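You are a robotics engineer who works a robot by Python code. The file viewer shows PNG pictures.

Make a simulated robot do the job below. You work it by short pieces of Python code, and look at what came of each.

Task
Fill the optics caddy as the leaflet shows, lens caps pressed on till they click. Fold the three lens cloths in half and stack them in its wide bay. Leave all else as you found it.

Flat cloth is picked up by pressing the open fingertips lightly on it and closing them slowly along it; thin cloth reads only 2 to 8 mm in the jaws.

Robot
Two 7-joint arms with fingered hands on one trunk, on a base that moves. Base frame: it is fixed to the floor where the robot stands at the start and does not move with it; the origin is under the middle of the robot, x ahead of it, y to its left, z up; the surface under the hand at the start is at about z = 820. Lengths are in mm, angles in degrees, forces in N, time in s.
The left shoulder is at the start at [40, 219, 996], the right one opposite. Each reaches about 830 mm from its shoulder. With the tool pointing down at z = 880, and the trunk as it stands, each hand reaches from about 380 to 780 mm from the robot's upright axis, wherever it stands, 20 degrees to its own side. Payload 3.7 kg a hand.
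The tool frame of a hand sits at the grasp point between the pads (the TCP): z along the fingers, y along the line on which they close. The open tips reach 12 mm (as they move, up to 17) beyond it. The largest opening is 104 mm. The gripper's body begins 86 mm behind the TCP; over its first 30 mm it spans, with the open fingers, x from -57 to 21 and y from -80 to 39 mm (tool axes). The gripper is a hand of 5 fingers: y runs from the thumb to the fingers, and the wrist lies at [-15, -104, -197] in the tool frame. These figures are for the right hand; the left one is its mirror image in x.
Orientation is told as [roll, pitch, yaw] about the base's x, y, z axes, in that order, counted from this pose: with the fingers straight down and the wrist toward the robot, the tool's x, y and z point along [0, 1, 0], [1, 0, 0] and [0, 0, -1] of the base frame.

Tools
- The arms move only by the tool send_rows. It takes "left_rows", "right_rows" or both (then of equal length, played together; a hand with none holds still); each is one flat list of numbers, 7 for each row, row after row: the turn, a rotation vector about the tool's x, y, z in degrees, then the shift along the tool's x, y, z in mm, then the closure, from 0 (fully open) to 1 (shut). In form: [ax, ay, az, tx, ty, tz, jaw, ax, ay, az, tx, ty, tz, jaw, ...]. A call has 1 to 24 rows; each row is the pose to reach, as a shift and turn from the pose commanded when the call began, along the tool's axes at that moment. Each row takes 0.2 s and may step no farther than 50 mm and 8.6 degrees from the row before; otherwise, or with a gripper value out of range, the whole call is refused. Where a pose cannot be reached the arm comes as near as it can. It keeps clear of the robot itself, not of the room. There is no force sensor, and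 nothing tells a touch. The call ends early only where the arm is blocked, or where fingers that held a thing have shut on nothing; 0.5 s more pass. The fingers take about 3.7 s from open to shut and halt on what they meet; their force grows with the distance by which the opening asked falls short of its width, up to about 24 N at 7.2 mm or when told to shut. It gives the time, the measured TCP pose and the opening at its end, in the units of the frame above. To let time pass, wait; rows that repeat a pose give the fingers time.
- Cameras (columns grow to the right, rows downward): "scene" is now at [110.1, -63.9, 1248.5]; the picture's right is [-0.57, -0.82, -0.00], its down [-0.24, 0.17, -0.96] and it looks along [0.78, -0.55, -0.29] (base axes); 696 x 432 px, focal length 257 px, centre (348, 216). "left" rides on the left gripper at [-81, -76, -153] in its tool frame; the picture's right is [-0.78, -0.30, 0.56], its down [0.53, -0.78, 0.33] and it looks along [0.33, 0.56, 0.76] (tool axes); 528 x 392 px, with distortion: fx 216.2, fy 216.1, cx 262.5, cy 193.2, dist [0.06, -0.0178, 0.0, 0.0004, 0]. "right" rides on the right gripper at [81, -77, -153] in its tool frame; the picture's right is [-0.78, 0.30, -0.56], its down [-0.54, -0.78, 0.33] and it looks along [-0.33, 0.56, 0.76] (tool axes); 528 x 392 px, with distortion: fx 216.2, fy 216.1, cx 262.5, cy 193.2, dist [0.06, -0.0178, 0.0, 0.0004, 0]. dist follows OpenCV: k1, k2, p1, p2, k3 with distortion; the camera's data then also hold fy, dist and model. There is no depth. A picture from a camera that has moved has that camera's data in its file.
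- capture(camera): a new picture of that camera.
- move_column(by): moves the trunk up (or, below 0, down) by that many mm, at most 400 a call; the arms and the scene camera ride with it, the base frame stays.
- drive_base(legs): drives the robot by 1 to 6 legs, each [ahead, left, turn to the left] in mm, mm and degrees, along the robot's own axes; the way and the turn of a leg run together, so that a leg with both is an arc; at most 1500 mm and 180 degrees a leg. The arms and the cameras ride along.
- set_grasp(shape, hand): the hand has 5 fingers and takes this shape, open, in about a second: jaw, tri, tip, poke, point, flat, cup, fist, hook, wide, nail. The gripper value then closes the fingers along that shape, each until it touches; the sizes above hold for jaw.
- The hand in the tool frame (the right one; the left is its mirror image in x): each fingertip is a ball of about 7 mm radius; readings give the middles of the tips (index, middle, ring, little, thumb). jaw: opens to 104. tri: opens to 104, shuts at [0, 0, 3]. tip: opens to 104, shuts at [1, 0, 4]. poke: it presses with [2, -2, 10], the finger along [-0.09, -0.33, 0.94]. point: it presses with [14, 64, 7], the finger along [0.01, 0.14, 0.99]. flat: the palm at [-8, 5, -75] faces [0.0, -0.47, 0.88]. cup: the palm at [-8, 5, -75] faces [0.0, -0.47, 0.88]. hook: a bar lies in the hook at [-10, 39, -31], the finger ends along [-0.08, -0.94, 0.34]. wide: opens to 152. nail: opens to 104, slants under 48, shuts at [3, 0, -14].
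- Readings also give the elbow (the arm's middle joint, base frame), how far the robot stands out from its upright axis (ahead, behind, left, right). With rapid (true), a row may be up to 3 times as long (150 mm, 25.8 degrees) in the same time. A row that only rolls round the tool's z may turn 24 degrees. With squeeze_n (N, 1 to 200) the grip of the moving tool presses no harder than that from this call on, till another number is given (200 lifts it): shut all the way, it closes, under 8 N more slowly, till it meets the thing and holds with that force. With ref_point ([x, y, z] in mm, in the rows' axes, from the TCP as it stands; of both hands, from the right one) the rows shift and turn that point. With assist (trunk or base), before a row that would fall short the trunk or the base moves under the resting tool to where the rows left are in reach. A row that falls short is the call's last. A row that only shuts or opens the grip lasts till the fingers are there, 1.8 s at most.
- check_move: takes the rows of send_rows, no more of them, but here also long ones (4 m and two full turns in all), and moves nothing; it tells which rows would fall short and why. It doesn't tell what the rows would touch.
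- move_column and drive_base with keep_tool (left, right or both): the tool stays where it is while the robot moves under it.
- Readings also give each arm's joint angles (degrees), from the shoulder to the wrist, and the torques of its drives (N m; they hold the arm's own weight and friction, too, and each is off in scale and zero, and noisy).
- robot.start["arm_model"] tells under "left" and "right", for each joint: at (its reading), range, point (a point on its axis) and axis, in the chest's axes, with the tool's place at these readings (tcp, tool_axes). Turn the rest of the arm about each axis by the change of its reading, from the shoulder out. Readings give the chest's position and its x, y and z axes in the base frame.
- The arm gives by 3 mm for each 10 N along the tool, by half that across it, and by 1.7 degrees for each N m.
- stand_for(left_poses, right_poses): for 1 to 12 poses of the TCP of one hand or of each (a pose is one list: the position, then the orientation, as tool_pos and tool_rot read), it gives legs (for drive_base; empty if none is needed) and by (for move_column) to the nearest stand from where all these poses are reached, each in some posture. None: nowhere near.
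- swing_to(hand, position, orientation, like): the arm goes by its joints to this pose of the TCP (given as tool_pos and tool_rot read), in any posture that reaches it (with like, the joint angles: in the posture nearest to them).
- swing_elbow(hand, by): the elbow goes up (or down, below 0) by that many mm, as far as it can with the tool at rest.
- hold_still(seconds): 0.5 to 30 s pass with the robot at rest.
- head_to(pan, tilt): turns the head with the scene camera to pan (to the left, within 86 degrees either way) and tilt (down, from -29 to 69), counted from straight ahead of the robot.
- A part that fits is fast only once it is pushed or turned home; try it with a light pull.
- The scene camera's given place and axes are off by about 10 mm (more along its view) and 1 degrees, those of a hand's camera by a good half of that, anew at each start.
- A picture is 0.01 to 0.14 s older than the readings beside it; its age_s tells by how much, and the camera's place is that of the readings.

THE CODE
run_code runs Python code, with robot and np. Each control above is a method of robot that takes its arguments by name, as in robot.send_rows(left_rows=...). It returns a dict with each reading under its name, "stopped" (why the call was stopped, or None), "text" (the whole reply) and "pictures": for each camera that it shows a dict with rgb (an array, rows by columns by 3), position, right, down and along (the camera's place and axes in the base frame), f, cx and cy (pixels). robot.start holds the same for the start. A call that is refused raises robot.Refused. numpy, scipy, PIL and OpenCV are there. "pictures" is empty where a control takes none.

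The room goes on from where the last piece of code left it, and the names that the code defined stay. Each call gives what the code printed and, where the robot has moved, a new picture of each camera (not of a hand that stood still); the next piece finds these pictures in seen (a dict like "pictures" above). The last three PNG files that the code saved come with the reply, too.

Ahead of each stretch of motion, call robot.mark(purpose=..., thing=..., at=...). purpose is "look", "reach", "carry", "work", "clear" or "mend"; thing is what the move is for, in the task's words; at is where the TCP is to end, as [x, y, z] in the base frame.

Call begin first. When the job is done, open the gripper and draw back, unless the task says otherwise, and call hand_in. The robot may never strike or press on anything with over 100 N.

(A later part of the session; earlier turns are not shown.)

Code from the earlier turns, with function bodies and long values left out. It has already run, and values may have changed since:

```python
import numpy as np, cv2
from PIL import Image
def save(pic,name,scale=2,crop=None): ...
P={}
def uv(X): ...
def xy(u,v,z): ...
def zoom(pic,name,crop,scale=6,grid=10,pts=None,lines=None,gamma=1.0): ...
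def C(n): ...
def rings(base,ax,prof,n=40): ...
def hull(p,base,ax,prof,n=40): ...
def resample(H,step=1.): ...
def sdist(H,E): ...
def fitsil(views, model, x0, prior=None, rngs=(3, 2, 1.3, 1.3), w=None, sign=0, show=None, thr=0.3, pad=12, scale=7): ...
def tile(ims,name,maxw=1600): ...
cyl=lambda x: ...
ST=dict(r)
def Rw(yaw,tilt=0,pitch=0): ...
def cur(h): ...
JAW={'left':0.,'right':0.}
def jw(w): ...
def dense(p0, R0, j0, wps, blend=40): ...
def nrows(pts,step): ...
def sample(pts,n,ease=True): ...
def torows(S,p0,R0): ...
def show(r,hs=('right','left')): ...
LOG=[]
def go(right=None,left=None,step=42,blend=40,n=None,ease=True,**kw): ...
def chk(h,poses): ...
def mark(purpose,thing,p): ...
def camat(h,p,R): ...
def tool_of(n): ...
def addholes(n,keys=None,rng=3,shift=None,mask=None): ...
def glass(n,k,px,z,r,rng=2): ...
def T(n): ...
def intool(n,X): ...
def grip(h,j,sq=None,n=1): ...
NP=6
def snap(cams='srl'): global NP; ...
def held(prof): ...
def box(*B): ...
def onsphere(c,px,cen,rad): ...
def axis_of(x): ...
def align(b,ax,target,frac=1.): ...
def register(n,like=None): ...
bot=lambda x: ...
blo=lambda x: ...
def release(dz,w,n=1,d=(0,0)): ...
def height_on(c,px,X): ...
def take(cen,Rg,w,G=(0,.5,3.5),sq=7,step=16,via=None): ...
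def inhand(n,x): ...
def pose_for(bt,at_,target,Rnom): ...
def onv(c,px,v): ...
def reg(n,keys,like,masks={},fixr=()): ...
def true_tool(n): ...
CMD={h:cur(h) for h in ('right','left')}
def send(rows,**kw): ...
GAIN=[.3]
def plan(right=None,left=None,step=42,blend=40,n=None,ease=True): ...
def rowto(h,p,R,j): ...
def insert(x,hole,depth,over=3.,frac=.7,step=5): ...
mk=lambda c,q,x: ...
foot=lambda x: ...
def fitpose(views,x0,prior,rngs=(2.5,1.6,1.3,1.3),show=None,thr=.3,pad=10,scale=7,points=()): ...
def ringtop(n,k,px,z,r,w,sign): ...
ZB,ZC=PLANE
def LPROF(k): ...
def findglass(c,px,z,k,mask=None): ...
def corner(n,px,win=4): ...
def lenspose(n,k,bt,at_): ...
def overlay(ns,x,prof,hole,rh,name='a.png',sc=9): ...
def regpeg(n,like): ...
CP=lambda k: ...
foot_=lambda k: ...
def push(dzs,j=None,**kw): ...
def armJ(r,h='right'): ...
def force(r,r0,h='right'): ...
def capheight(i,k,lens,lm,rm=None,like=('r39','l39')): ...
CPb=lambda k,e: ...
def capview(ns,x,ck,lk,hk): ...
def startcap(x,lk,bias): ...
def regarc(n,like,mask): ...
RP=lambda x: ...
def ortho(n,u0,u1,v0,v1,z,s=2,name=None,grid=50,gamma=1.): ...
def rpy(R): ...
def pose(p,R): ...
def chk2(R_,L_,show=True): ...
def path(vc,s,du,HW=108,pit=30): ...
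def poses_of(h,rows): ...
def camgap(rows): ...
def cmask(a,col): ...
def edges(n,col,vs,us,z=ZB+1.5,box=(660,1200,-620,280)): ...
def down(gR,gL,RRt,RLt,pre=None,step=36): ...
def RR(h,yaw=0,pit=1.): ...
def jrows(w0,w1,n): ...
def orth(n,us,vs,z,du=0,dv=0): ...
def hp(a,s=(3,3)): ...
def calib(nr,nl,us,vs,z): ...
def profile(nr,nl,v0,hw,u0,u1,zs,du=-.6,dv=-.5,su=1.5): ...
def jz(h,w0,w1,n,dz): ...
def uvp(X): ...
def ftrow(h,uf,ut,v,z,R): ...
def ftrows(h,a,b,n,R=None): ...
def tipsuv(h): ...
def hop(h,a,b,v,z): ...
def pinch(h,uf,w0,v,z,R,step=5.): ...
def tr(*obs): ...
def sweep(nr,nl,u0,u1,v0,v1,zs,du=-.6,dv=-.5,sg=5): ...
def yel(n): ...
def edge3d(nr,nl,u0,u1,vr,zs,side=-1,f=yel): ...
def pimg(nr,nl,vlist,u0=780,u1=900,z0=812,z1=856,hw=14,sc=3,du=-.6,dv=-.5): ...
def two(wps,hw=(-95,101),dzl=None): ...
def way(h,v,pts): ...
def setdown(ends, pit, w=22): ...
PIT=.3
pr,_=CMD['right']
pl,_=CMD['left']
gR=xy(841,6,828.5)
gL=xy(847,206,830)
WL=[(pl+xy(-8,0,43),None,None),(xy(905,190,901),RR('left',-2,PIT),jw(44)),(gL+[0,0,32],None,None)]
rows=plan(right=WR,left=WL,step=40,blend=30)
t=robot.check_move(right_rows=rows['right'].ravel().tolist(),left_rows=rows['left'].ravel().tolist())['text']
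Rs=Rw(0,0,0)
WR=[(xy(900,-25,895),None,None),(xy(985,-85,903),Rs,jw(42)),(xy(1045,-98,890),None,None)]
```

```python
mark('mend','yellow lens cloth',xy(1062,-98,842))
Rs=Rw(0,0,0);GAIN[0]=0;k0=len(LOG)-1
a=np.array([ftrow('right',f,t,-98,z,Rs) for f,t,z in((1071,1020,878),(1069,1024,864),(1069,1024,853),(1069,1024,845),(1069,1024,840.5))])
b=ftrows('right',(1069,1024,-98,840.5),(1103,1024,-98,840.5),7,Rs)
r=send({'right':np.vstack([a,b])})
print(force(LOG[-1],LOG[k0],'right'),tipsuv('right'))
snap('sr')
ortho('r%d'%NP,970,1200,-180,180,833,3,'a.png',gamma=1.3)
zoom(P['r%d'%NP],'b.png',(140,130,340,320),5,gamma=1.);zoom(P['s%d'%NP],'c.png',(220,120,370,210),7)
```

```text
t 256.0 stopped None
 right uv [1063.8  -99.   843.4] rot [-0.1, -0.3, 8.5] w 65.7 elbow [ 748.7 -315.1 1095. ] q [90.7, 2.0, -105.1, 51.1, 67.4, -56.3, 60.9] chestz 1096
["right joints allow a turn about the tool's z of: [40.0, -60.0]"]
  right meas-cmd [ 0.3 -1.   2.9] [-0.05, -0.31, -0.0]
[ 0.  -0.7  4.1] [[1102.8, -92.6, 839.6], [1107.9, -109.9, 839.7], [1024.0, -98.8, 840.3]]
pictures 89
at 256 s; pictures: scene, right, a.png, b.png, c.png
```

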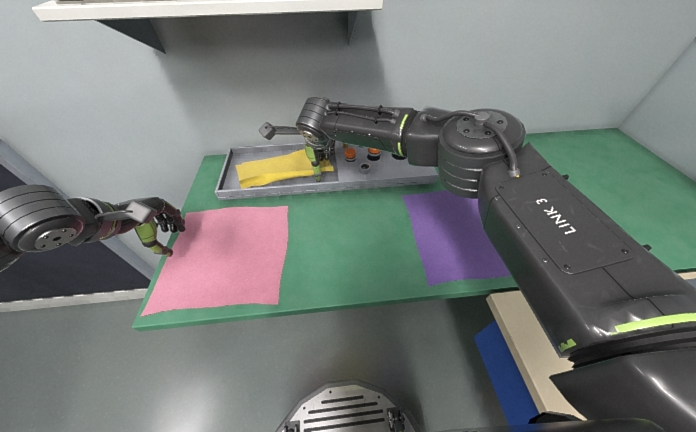

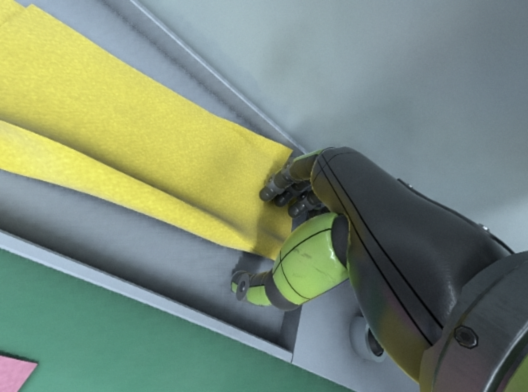

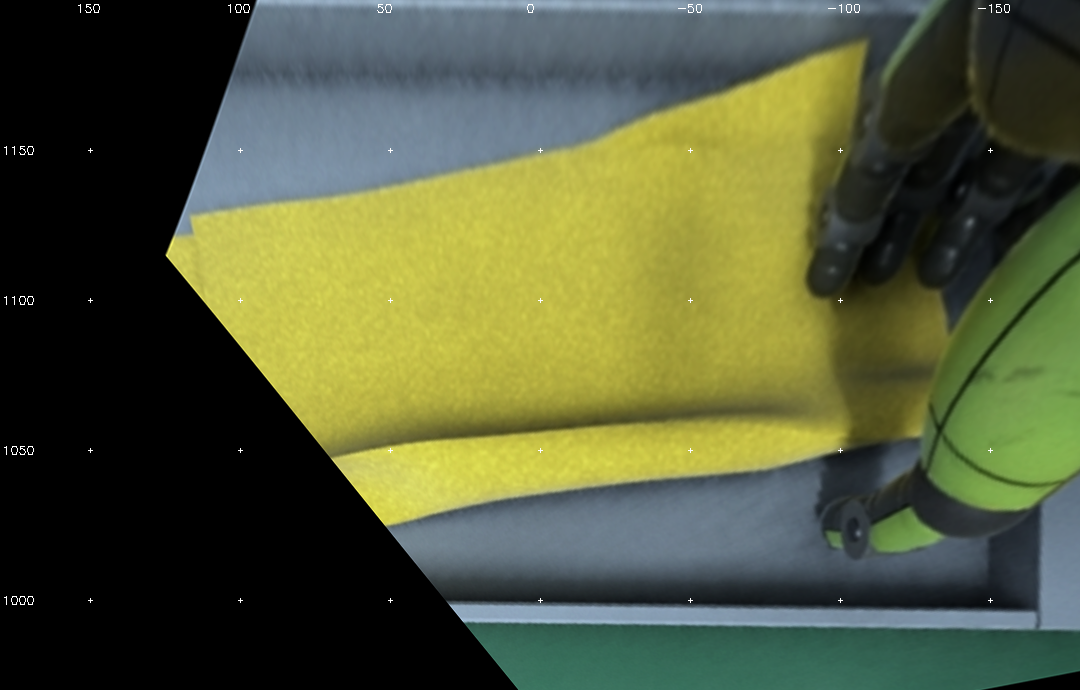

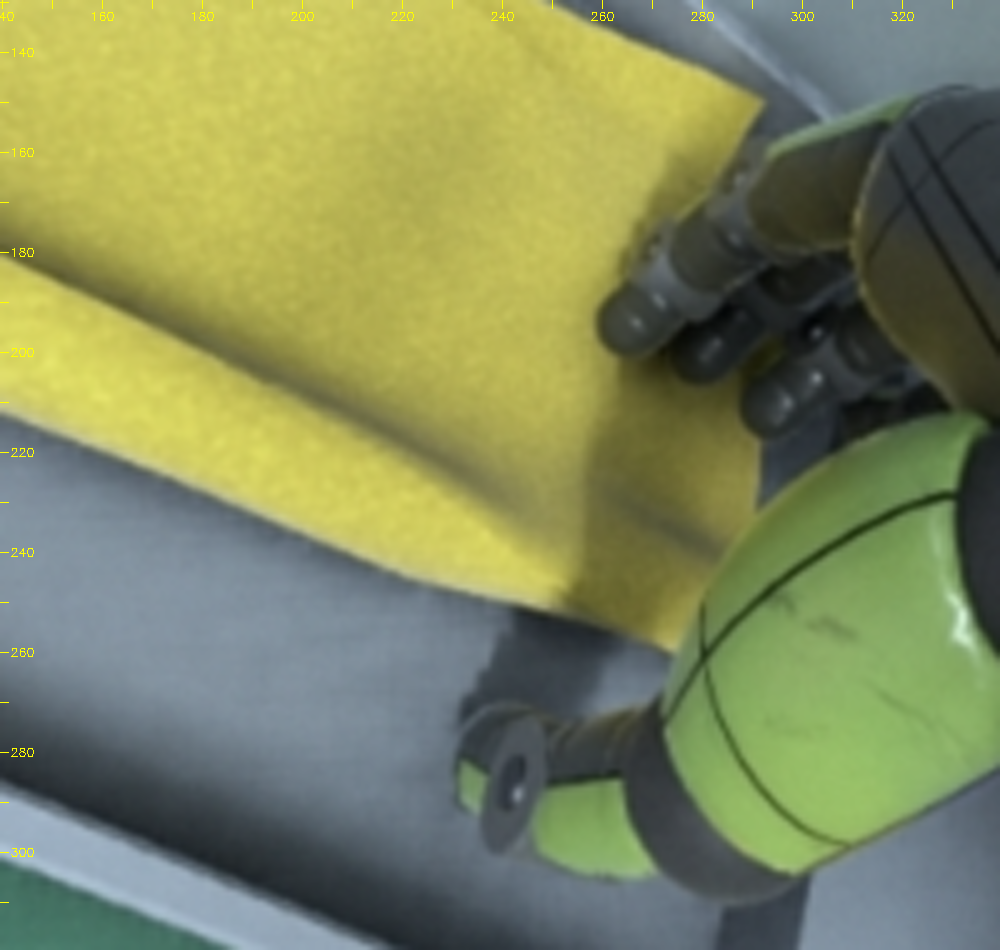

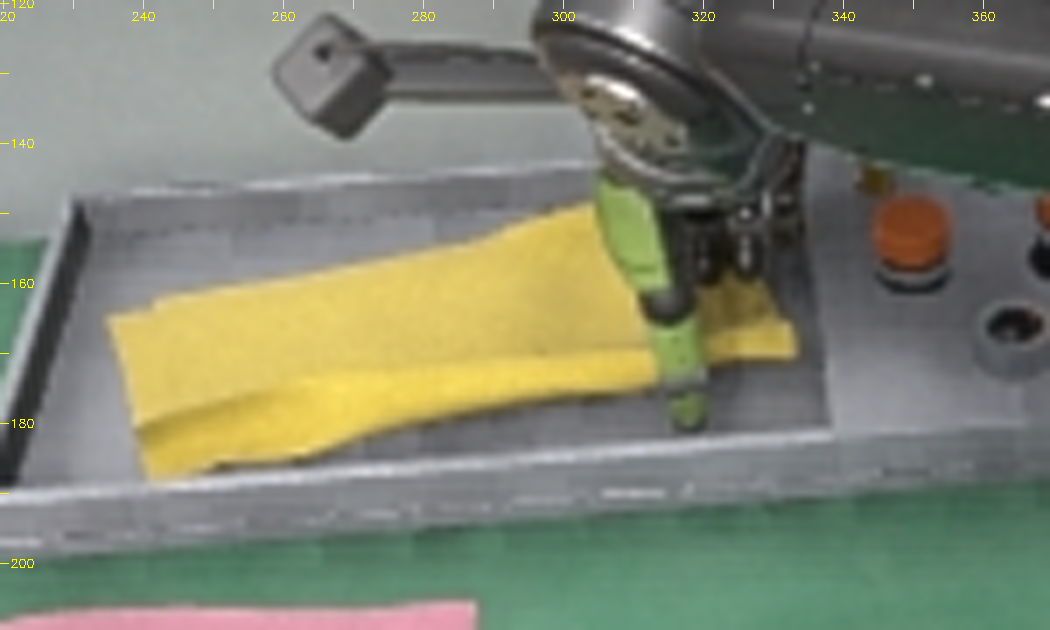

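```python
mark('mend','yellow lens cloth',xy(1046,-99,843))
R4=Rw(0,0,5)
a=np.array([ftrow('right',f,t,-100,z,R) for f,t,z,R in((1103,1024,852,Rs),(1103,1029,863,Rw(0,0,2)),(1103,1035,870,R4),(1103,1041,872,R4),(1103,1047,872,R4),(1103,1052,868,R4),(1103,1057,860,R4),(1103,1057,850,R4),(1103,1057,843,R4))])
b=ftrows('right',(1103,1057,-100,843),(1070,1024,-100,843),6,R4)
r=send({'right':np.vstack([a,b])})
print(force(LOG[-1],LOG[k0],'right'),tipsuv('right'))
snap('sr')
ortho('r%d'%NP,970,1200,-180,180,833,3,'a.png',gamma=1.3)
zoom(P['r%d'%NP],'b.png',(140,130,340,320),5,gamma=1.);zoom(P['s%d'%NP],'c.png',(220,120,370,210),7)
```

```text
t 259.5 stopped None
 right uv [1047.3 -100.1  845.8] rot [0.3, -5.1, 8.5] w 31.0 elbow [ 748.7 -341.6 1105.9] q [92.8, 6.7, -108.3, 64.6, 58.6, -56.1, 74.2] chestz 1097
["right joints allow a turn about the tool's z of: [50.0, -80.0]"]
  right meas-cmd [ 0.3 -0.1  2.8] [0.31, -0.05, 0.03]
[2.2 0.9 1.9] [[1070.8, -93.6, 844.2], [1071.1, -111.5, 843.1], [1023.0, -100.1, 841.8]]
pictures 90
at 260 s; pictures: scene, right, a.png, b.png, c.png
```

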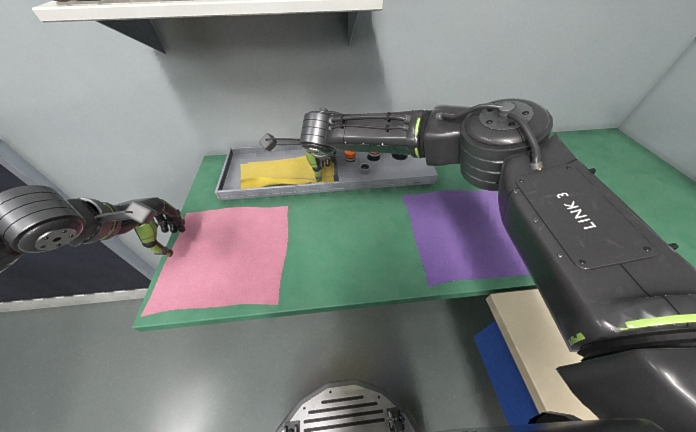

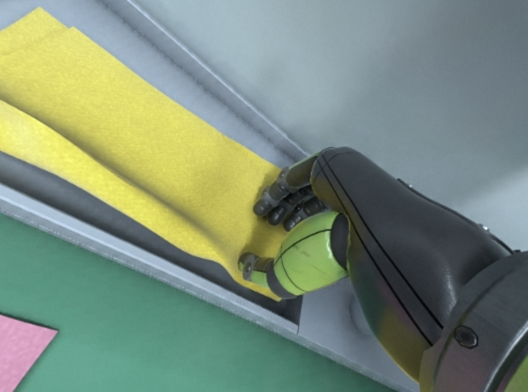

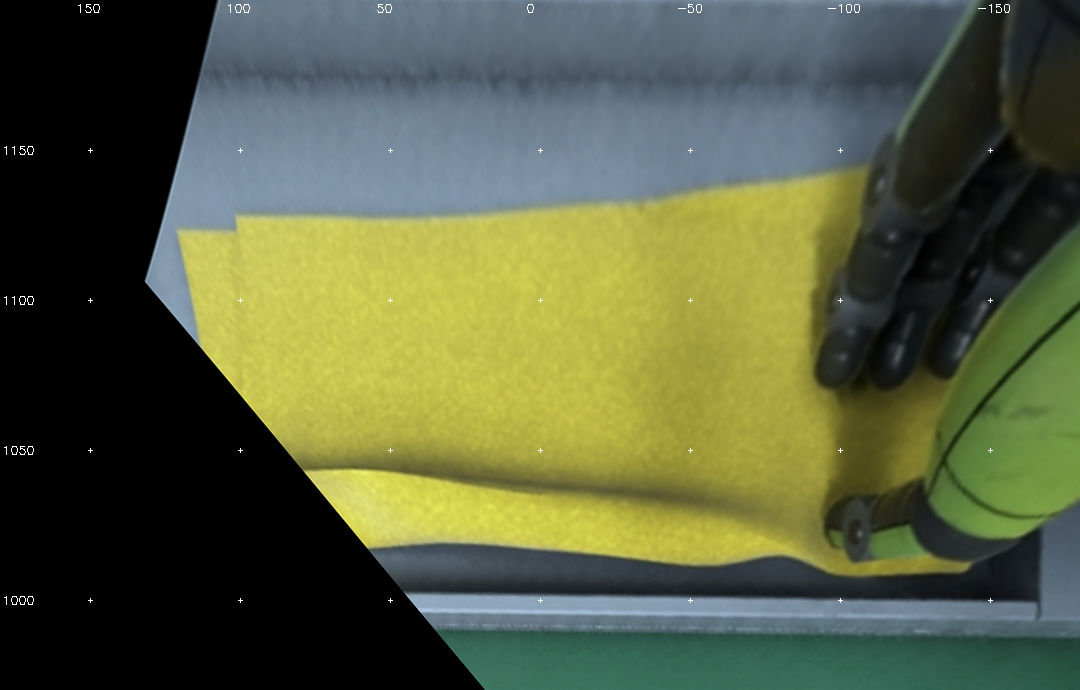

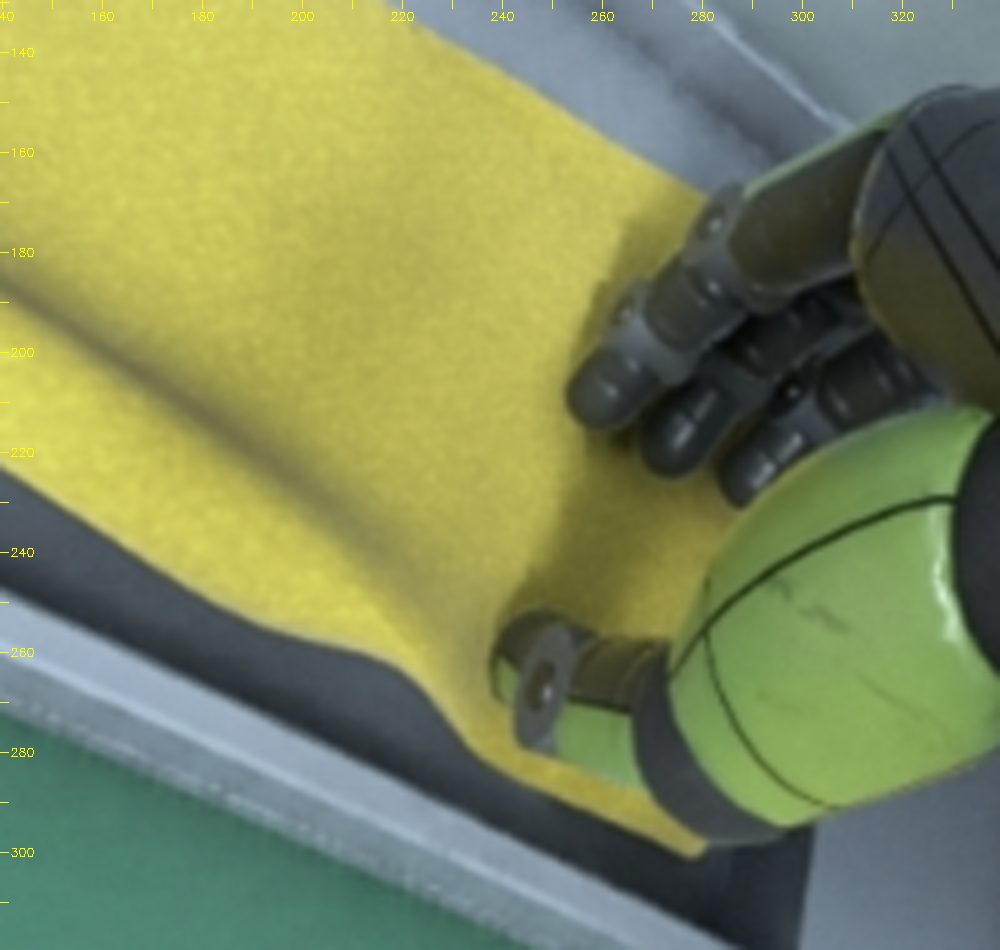

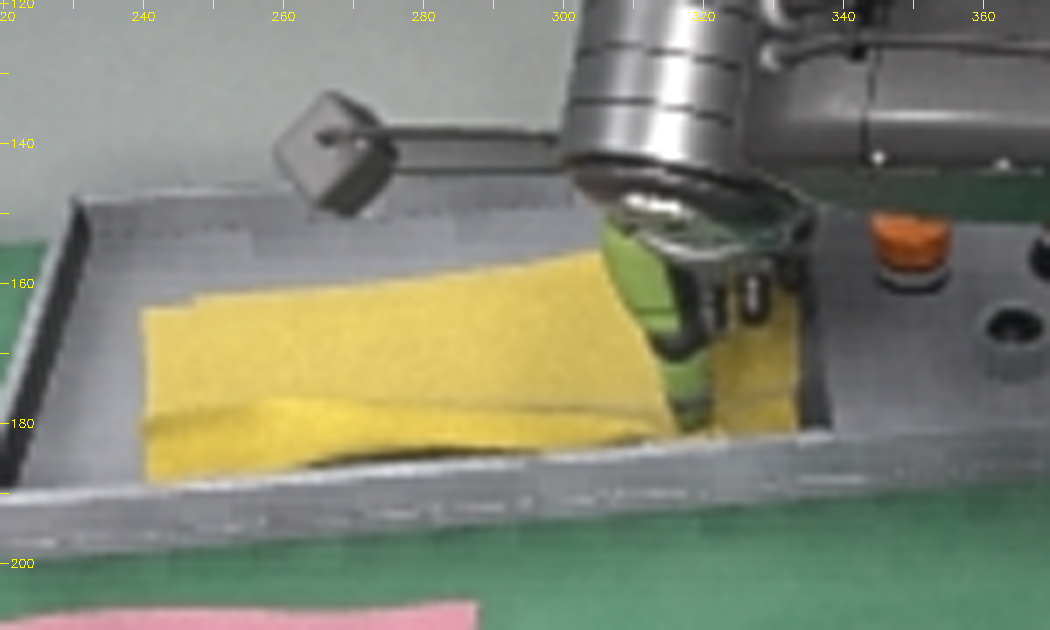

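```python
mark('mend','yellow lens cloth',xy(1055,-100,842))
Rs=Rw(0,0,-1.5)
a=ftrows('right',(1070,1023,-100,841),(1070,1023,-100,841),1,Rs)
b=ftrows('right',(1070,1023,-100,841),(1088,1023,-100,841),4,Rs)
r=send({'right':np.vstack([a,b])});print(tipsuv('right'))
GAIN[0]=.3
gR=xy(841,6,828.5)
WR=[(xy(1055,-99,888),None,None),(xy(960,-50,900),RR('right',-2,PIT),jw(44)),(xy(875,-4,885),None,None),(gR+[0,0,32],None,None)]
rows=plan(right=WR,step=42,blend=30)['right']
mark('reach','pink lens cloth',gR+[0,0,32])
r=send({'right':rows})
snap('srl')
ortho('r%d'%NP,970,1200,-180,180,833,3,'a.png',gamma=1.3)
```

```text
t 261.0 stopped None
 right uv [1056.1  -99.9  844.1] rot [0.0, 1.2, 8.3] w 54.5 elbow [ 749.3 -318.1 1102. ] q [91.9, 2.6, -106.7, 52.8, 70.1, -56.7, 61.3] chestz 1096
["right joints allow a turn about the tool's z of: [40.0, -60.0]"]
  right meas-cmd [0.6 0.1 3.1] [0.04, -0.3, -0.2]
[[1092.8, -94.4, 839.6], [1091.9, -110.8, 839.1], [1022.8, -99.6, 842.3]]
t 263.5 stopped None
 right uv [841.    6.4 861.3] rot [3.0, -0.4, 6.5] w 44.6 elbow [ 745.1 -298.2 1142. ] q [99.2, -1.0, -105.9, 98.2, 58.9, -79.3, 109.1] chestz 1096
["right joints allow a turn about the tool's z of: [80.0, -70.0]"]
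  right meas-cmd [-0.   0.4  0.8] [0.01, -0.1, 0.0]
pictures 91
at 264 s; pictures: scene, right, a.png
```

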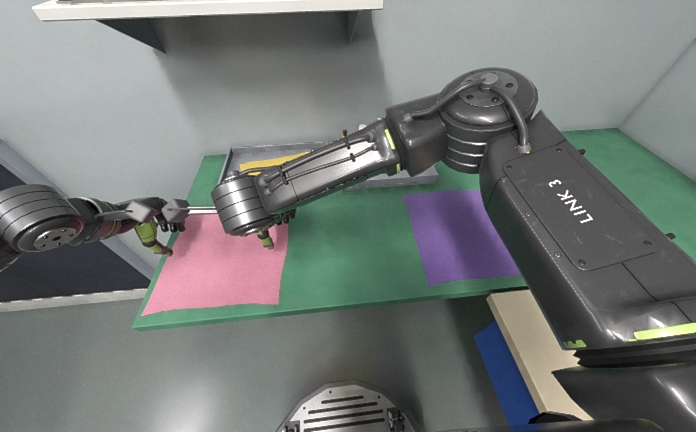

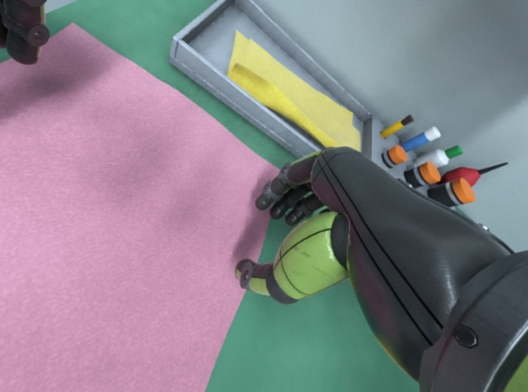

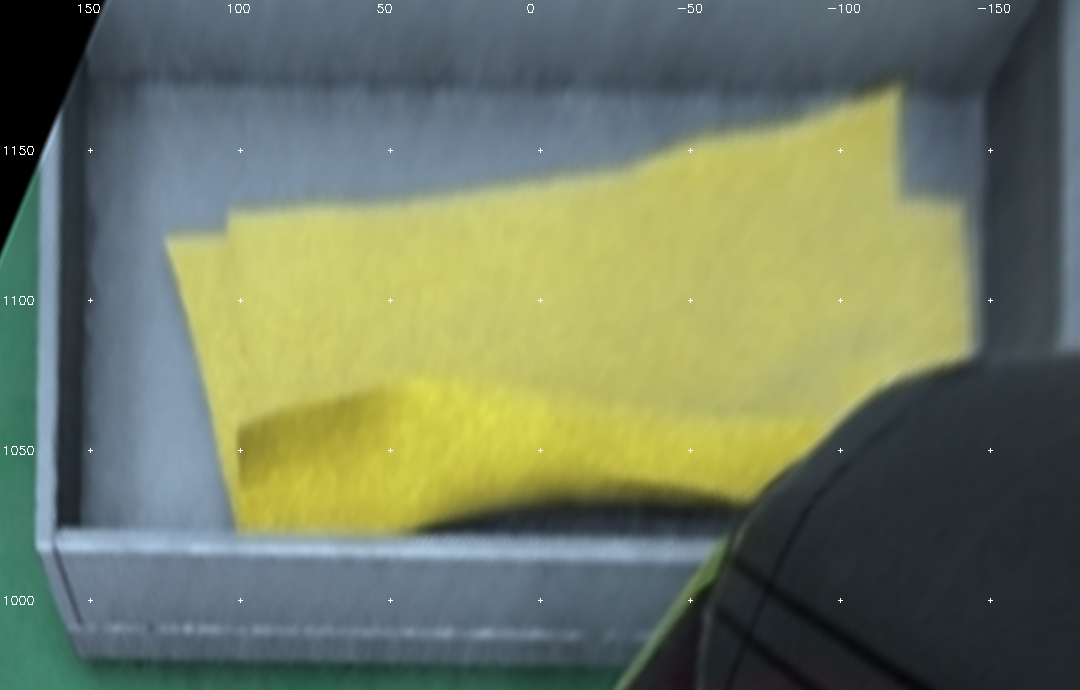

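```python
mark('mend','yellow lens cloth',xy(1119,-134,870))
r=robot.set_grasp(shape='poke',hand='right');ST.update(r);JAW['right']=0.
print(r['right_fingertips'],r['right_width'])
TIPC=np.array(r['right_fingertips'][0])
for tl,pt in((-20,35),(-15,30),(-20,28)):
    R=Rw(0,tl,pt);print(tl,pt)
    for uu in(1119,1155):
        p=xy(uu,-134,837)-R@TIPC
        print('  ',[uv(p+R@np.array(f)).tolist() for f in r['right_fingertips']],'box',[uv(p+R@np.array(f)).tolist() for f in([-58,41,-60],[-58,41,-90],[0,-55,-60],[81,-77,-153])])
    chk('right',[(xy(950,-60,920),R),(xy(1119,-134,880)-R@TIPC,R),(xy(1119,-134,836)-R@TIPC,R),(xy(1157,-134,836)-R@TIPC,R)])
snap('r');save(P['r%d'%NP],'a.png',2)
for nm,n,u,v in(('a','r91',0,0),): pass
ortho('r91',1080,1200,-175,-60,831.5,7,'b.png',grid=10,gamma=1.2)
```

```text
[[0.9, 5.4, 5.0], [-9.9, -3.8, -41.7], [-25.8, -6.7, -52.2], [-36.5, -9.1, -55.4], [11.0, 0.2, -38.1]] 0.0
-20 35
   [[1119.0, -133.99999999999997, 837.0], [1084.174489549584, -128.17633961117906, 870.696272813824], [1073.0204227518334, -139.5262407767555, 881.569935370799], [1067.2306348663449, -148.48648736052257, 885.6543370894283], [1093.491496812497, -109.76803635272597, 864.3639946449773]] box [[1101.573062837789, -167.11658604812152, 923.9549514959425], [1085.4034964969167, -156.85598174835147, 947.0474854355442], [1034.3125988942484, -112.61441404253883, 852.6419566298345], [982.0557485556752, -4.69143842959307, 888.9166437758247]]
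   [[1155.0, -134.0, 837.0], [1120.174489549584, -128.17633961117906, 870.696272813824], [1109.0204227518334, -139.5262407767555, 881.569935370799], [1103.2306348663449, -148.48648736052257, 885.6543370894283], [1129.491496812497, -109.76803635272597, 864.3639946449773]] box [[1137.573062837789, -167.11658604812152, 923.9549514959425], [1121.4034964969167, -156.8559817483515, 947.0474854355442], [1070.3125988942484, -112.61441404253883, 852.6419566298345], [1018.0557485556752, -4.691438429593047, 888.9166437758247]]
every row is in reach
right fingertips at the last pose, as now bent (base frame): [[1164.0, 38.0, 836.0], [1129.0, 39.0, 870.0], [1120.0, 26.0, 880.0], [1115.0, 16.0, 885.0], [1135.0, 58.0, 863.0]]
-15 30
   [[1119.0, -133.99999999999997, 837.0], [1087.0805753977797, -132.3451495176342, 873.8860651594094], [1077.4403797302223, -144.98577018205393, 884.7833738505244], [1072.4317555477785, -154.4929555790189, 888.658565410535], [1094.988002521559, -113.08904831056172, 868.1899996238752]] box [[1110.815694142062, -174.06979323676228, 922.3756335706321], [1096.3268067477259, -166.30522188368664, 947.4711226827663], [1035.1830076867288, -118.04609531199628, 861.3752892241954], [981.6970692076817, -15.73593218804732, 910.0156521604084]]
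   [[1155.0, -134.0, 837.0], [1123.0805753977795, -132.3451495176342, 873.8860651594094], [1113.4403797302223, -144.98577018205393, 884.7833738505244], [1108.4317555477785, -154.4929555790189, 888.658565410535], [1130.988002521559, -113.08904831056174, 868.1899996238752]] box [[1146.815694142062, -174.06979323676228, 922.3756335706321], [1132.3268067477259, -166.30522188368664, 947.4711226827663], [1071.1830076867288, -118.0460953119963, 861.3752892241954], [1017.6970692076817, -15.735932188047325, 910.0156521604084]]
every row is in reach
right fingertips at the last pose, as now bent (base frame): [[1164.0, 38.0, 836.0], [1132.0, 36.0, 873.0], [1125.0, 21.0, 883.0], [1121.0, 10.0, 888.0], [1137.0, 55.0, 867.0]]
-20 28
   [[1119.0, -133.99999999999997, 837.0], [1088.5406162665165, -128.1763396111791, 874.6892679983583], [1078.7948563074863, -139.5262407767555, 886.8412187204692], [1073.5459879785776, -148.48648736052257, 891.6007735761115], [1097.016465387439, -109.76803635272601, 867.268732113115]] box [[1112.3001034293895, -167.11658604812155, 925.4306118629769], [1099.0653345328276, -156.8559817483515, 950.3215919894833], [1036.850120924031, -112.61441404253884, 862.8461618245288], [989.4035575282927, -4.691438429593099, 905.2189709924573]]
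   [[1155.0, -134.0, 837.0], [1124.5406162665165, -128.1763396111791, 874.6892679983583], [1114.7948563074863, -139.5262407767555, 886.8412187204692], [1109.5459879785776, -148.48648736052257, 891.6007735761115], [1133.016465387439, -109.76803635272603, 867.268732113115]] box [[1148.3001034293895, -167.11658604812155, 925.4306118629769], [1135.0653345328276, -156.8559817483515, 950.3215919894833], [1072.850120924031, -112.61441404253885, 862.8461618245288], [1025.4035575282928, -4.691438429593103, 905.2189709924573]]
every row is in reach
right fingertips at the last pose, as now bent (base frame): [[1164.0, 38.0, 836.0], [1133.0, 40.0, 874.0], [1125.0, 27.0, 885.0], [1121.0, 16.0, 891.0], [1139.0, 58.0, 866.0]]
pictures 92
at 265 s; pictures: scene, right, a.png, b.png
```

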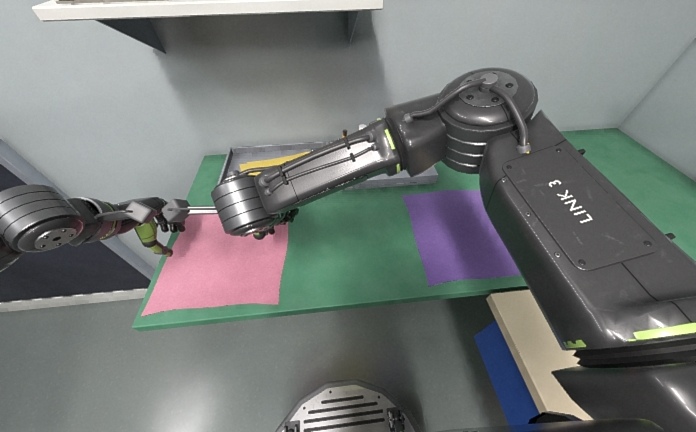

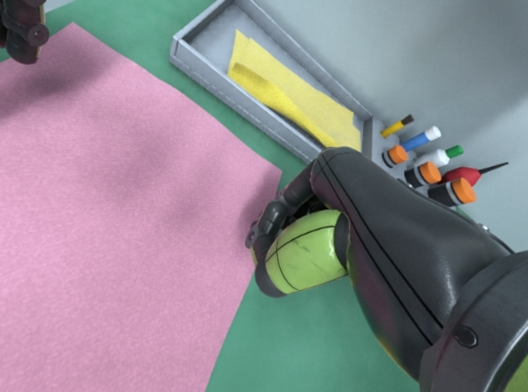

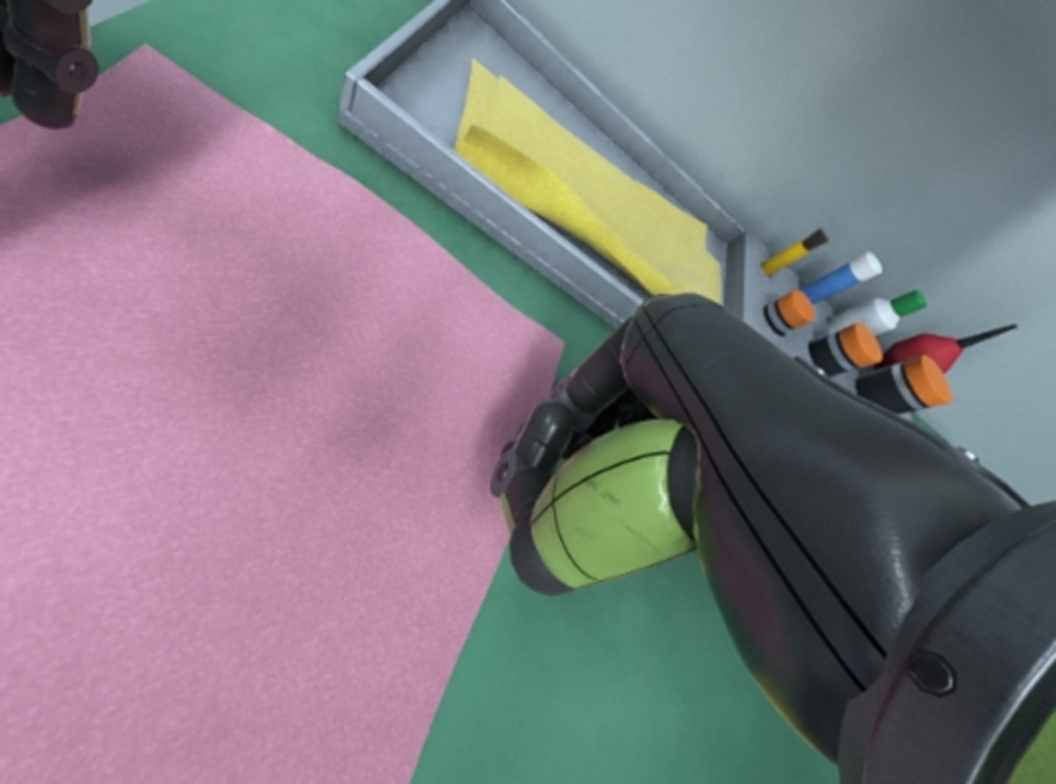

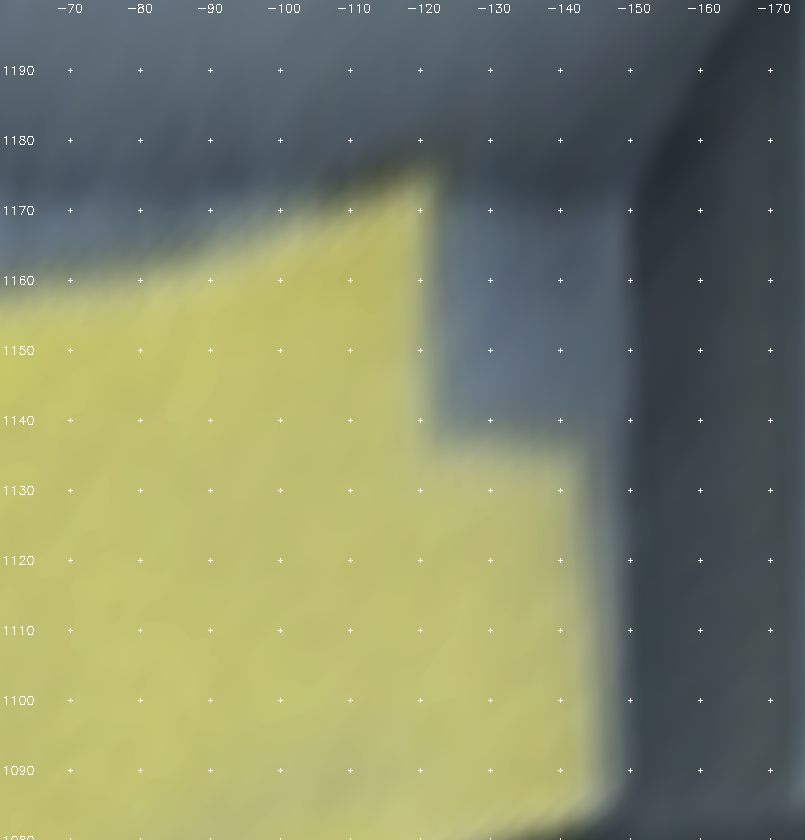

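```python
Rp=Rw(0,-20,28)
def tipat(u,v,z): return xy(u,v,z)-Rp@TIPC
mark('mend','yellow lens cloth',tipat(1121,-134,836))
rows=plan(right=[(xy(940,-50,915),Rw(0,-10,15),0.),(tipat(1090,-125,890),Rp,0.),(tipat(1121,-133.5,850),Rp,0.)],step=42,blend=40)['right']
rows=np.vstack([rows]+[rowto('right',tipat(1121,-133.5,z),Rp,0.) for z in(841,836)])
GAIN[0]=0;k0=len(LOG)-1
r=send({'right':rows});print(tipsuv('right'),r['right_fingertips'])
snap('srl');save(P['r%d'%NP],'b.png',2);zoom(P['s%d'%NP],'c.png',(220,120,370,210),7)
ortho('r%d'%NP,970,1200,-180,180,832,3,'a.png',gamma=1.2)
```

```text
t 268.2 stopped None
 right uv [1113.8 -133.1  840.1] rot [-20.3, -28.3, 8.4] w 0.0 elbow [ 743.2 -290.1 1044.1] q [81.5, -2.6, -105.7, 49.2, 20.3, -65.3, 80.3] chestz 1095
["right joints allow a turn about the tool's z of: [30.0, -50.0]"]
  right meas-cmd [-0.1 -0.5  2.2] [-0.22, -0.34, -0.24]
[[1116.2, -132.4, 837.3], [1087.8, -125.8, 878.9], [1093.5, -113.5, 870.4]] [[1.9, 0.8, 3.2], [-9.3, -4.5, -46.1], [-25.7, -6.6, -55.6], [-36.8, -8.6, -62.2], [5.8, -3.5, -40.8]]
pictures 93
at 268 s; pictures: scene, right, b.png, c.png, a.png
```

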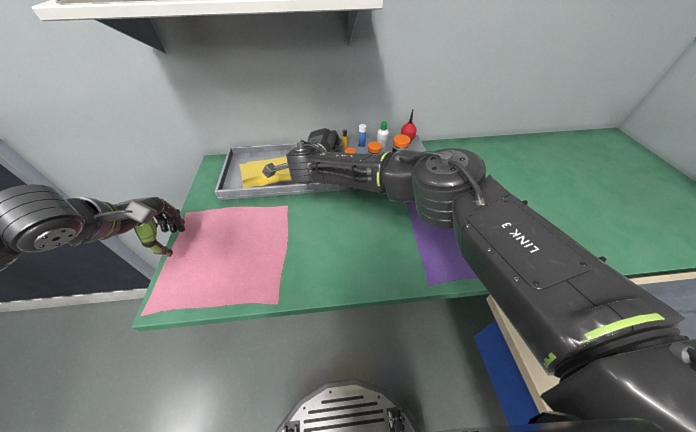

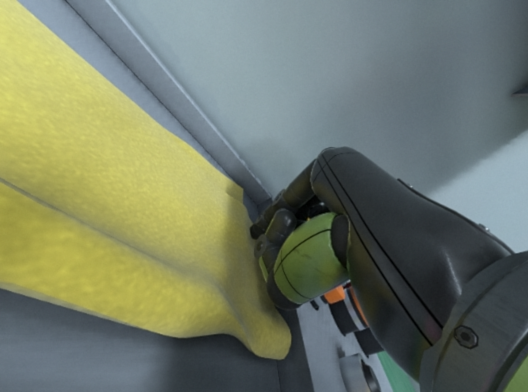

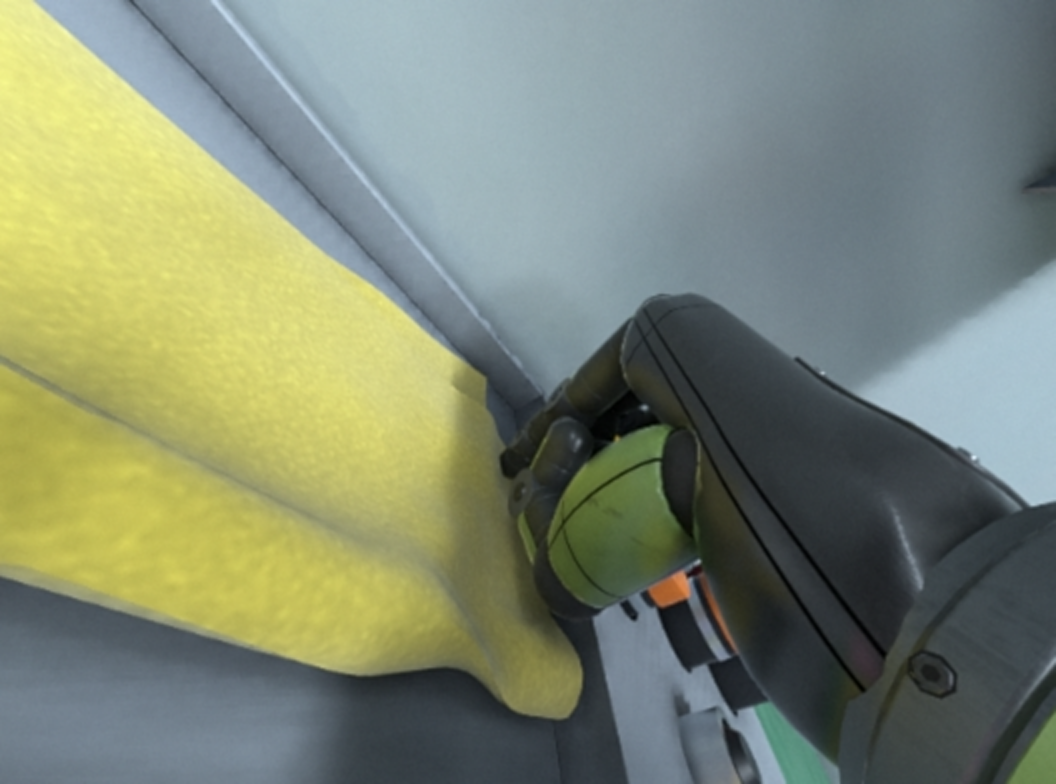

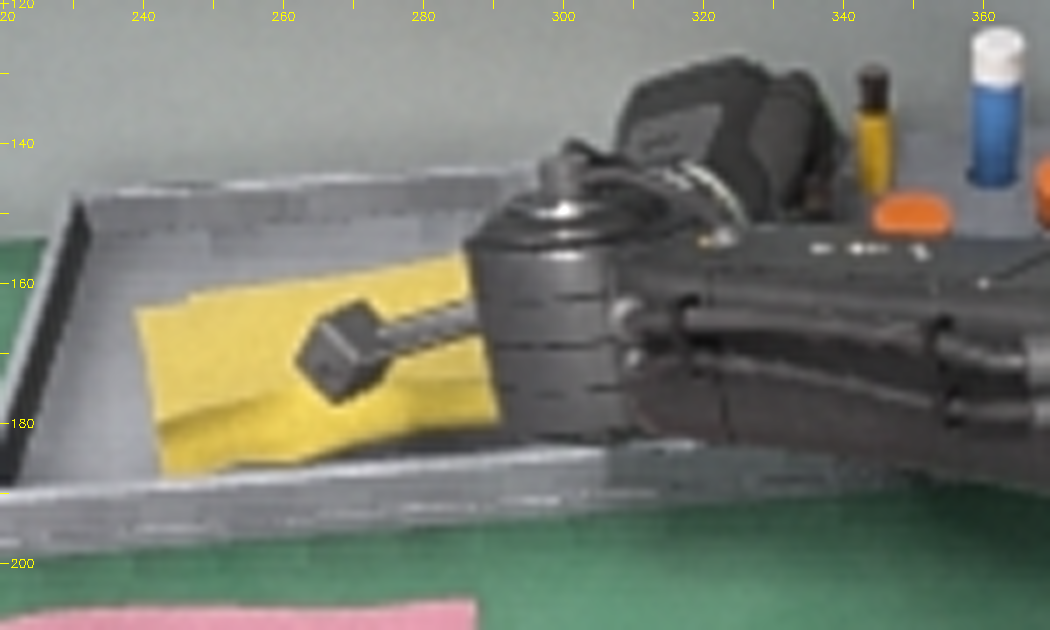

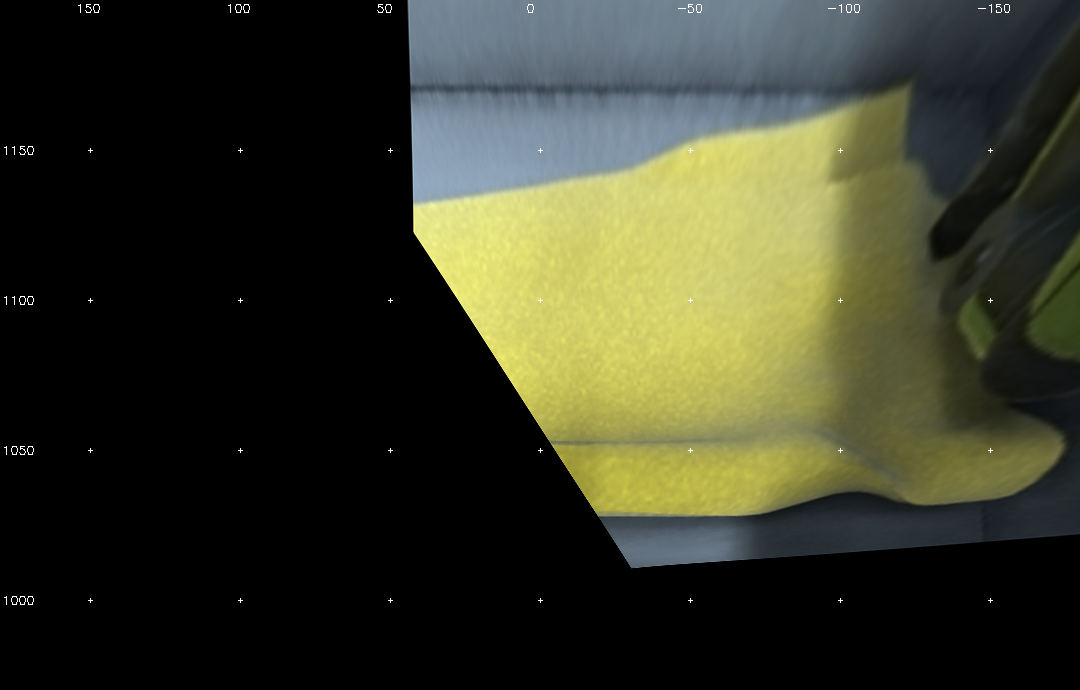

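```python
mark('mend','yellow lens cloth',tipat(1155,-133,836))
rows=np.array([rowto('right',tipat(u,-133.5,836),Rp,0.) for u in np.linspace(1121,1155,8)[1:]])
r=send({'right':rows});print(tipsuv('right'))
snap('srl');save(P['r%d'%NP],'b.png',2);zoom(P['s%d'%NP],'c.png',(220,120,370,210),7)
ortho('r%d'%NP,970,1200,-180,180,832,3,'a.png',gamma=1.2)
```

```text
t 270.1 stopped None
 right uv [1148.2 -133.7  839.9] rot [-20.4, -28.3, 8.4] w 0.0 elbow [ 731.7 -246.8 1026. ] q [77.2, -10.4, -96.6, 28.2, 15.5, -54.6, 71.6] chestz 1096
["right joints allow a turn about the tool's z of: [10.0, -50.0]"]
  right meas-cmd [ 0.3 -1.   2. ] [-0.3, -0.35, -0.29]
[[1150.0, -133.0, 837.6], [1122.2, -126.3, 878.7], [1127.9, -114.0, 870.1]]
pictures 94
at 270 s; pictures: scene, right, b.png, c.png, a.png
```

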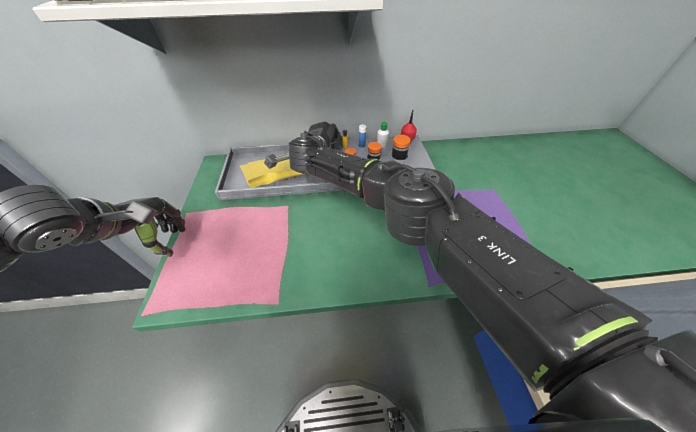

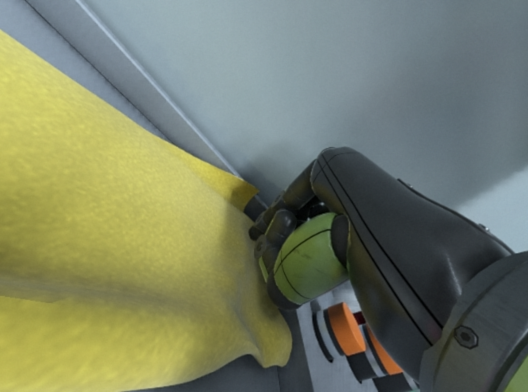

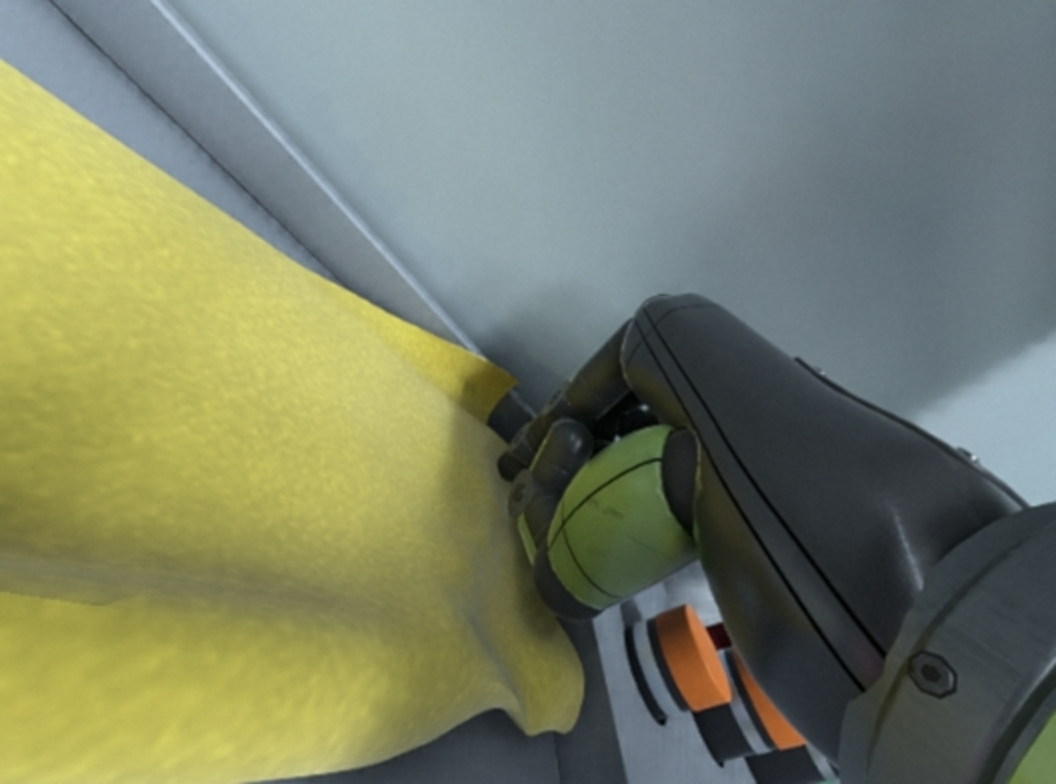

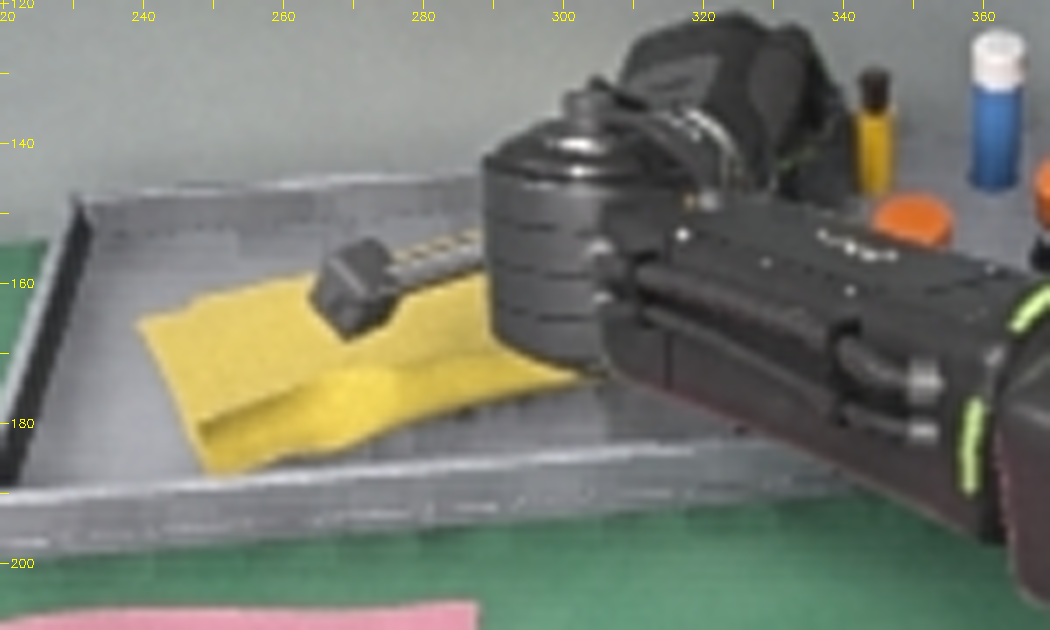

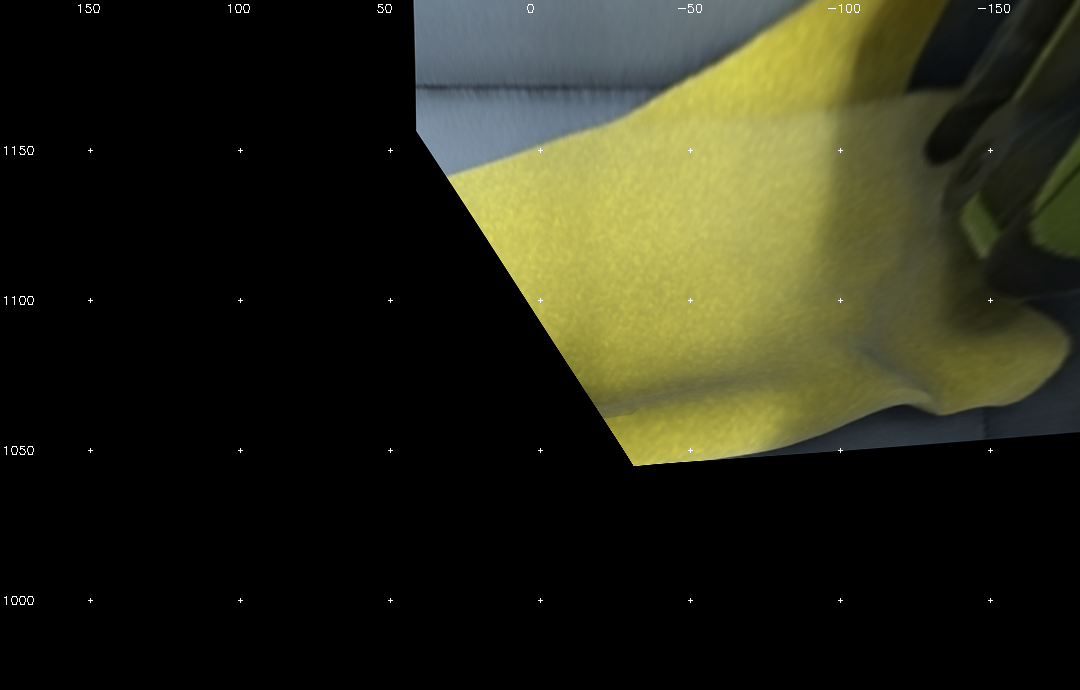

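```python
Image.fromarray(np.vstack([ortho('l94',970,1200,-180,180,833,2.2),ortho('s94',970,1200,-180,180,833,2.2)])).save('a.png')
```

```text
at 270 s; pictures: a.png
```

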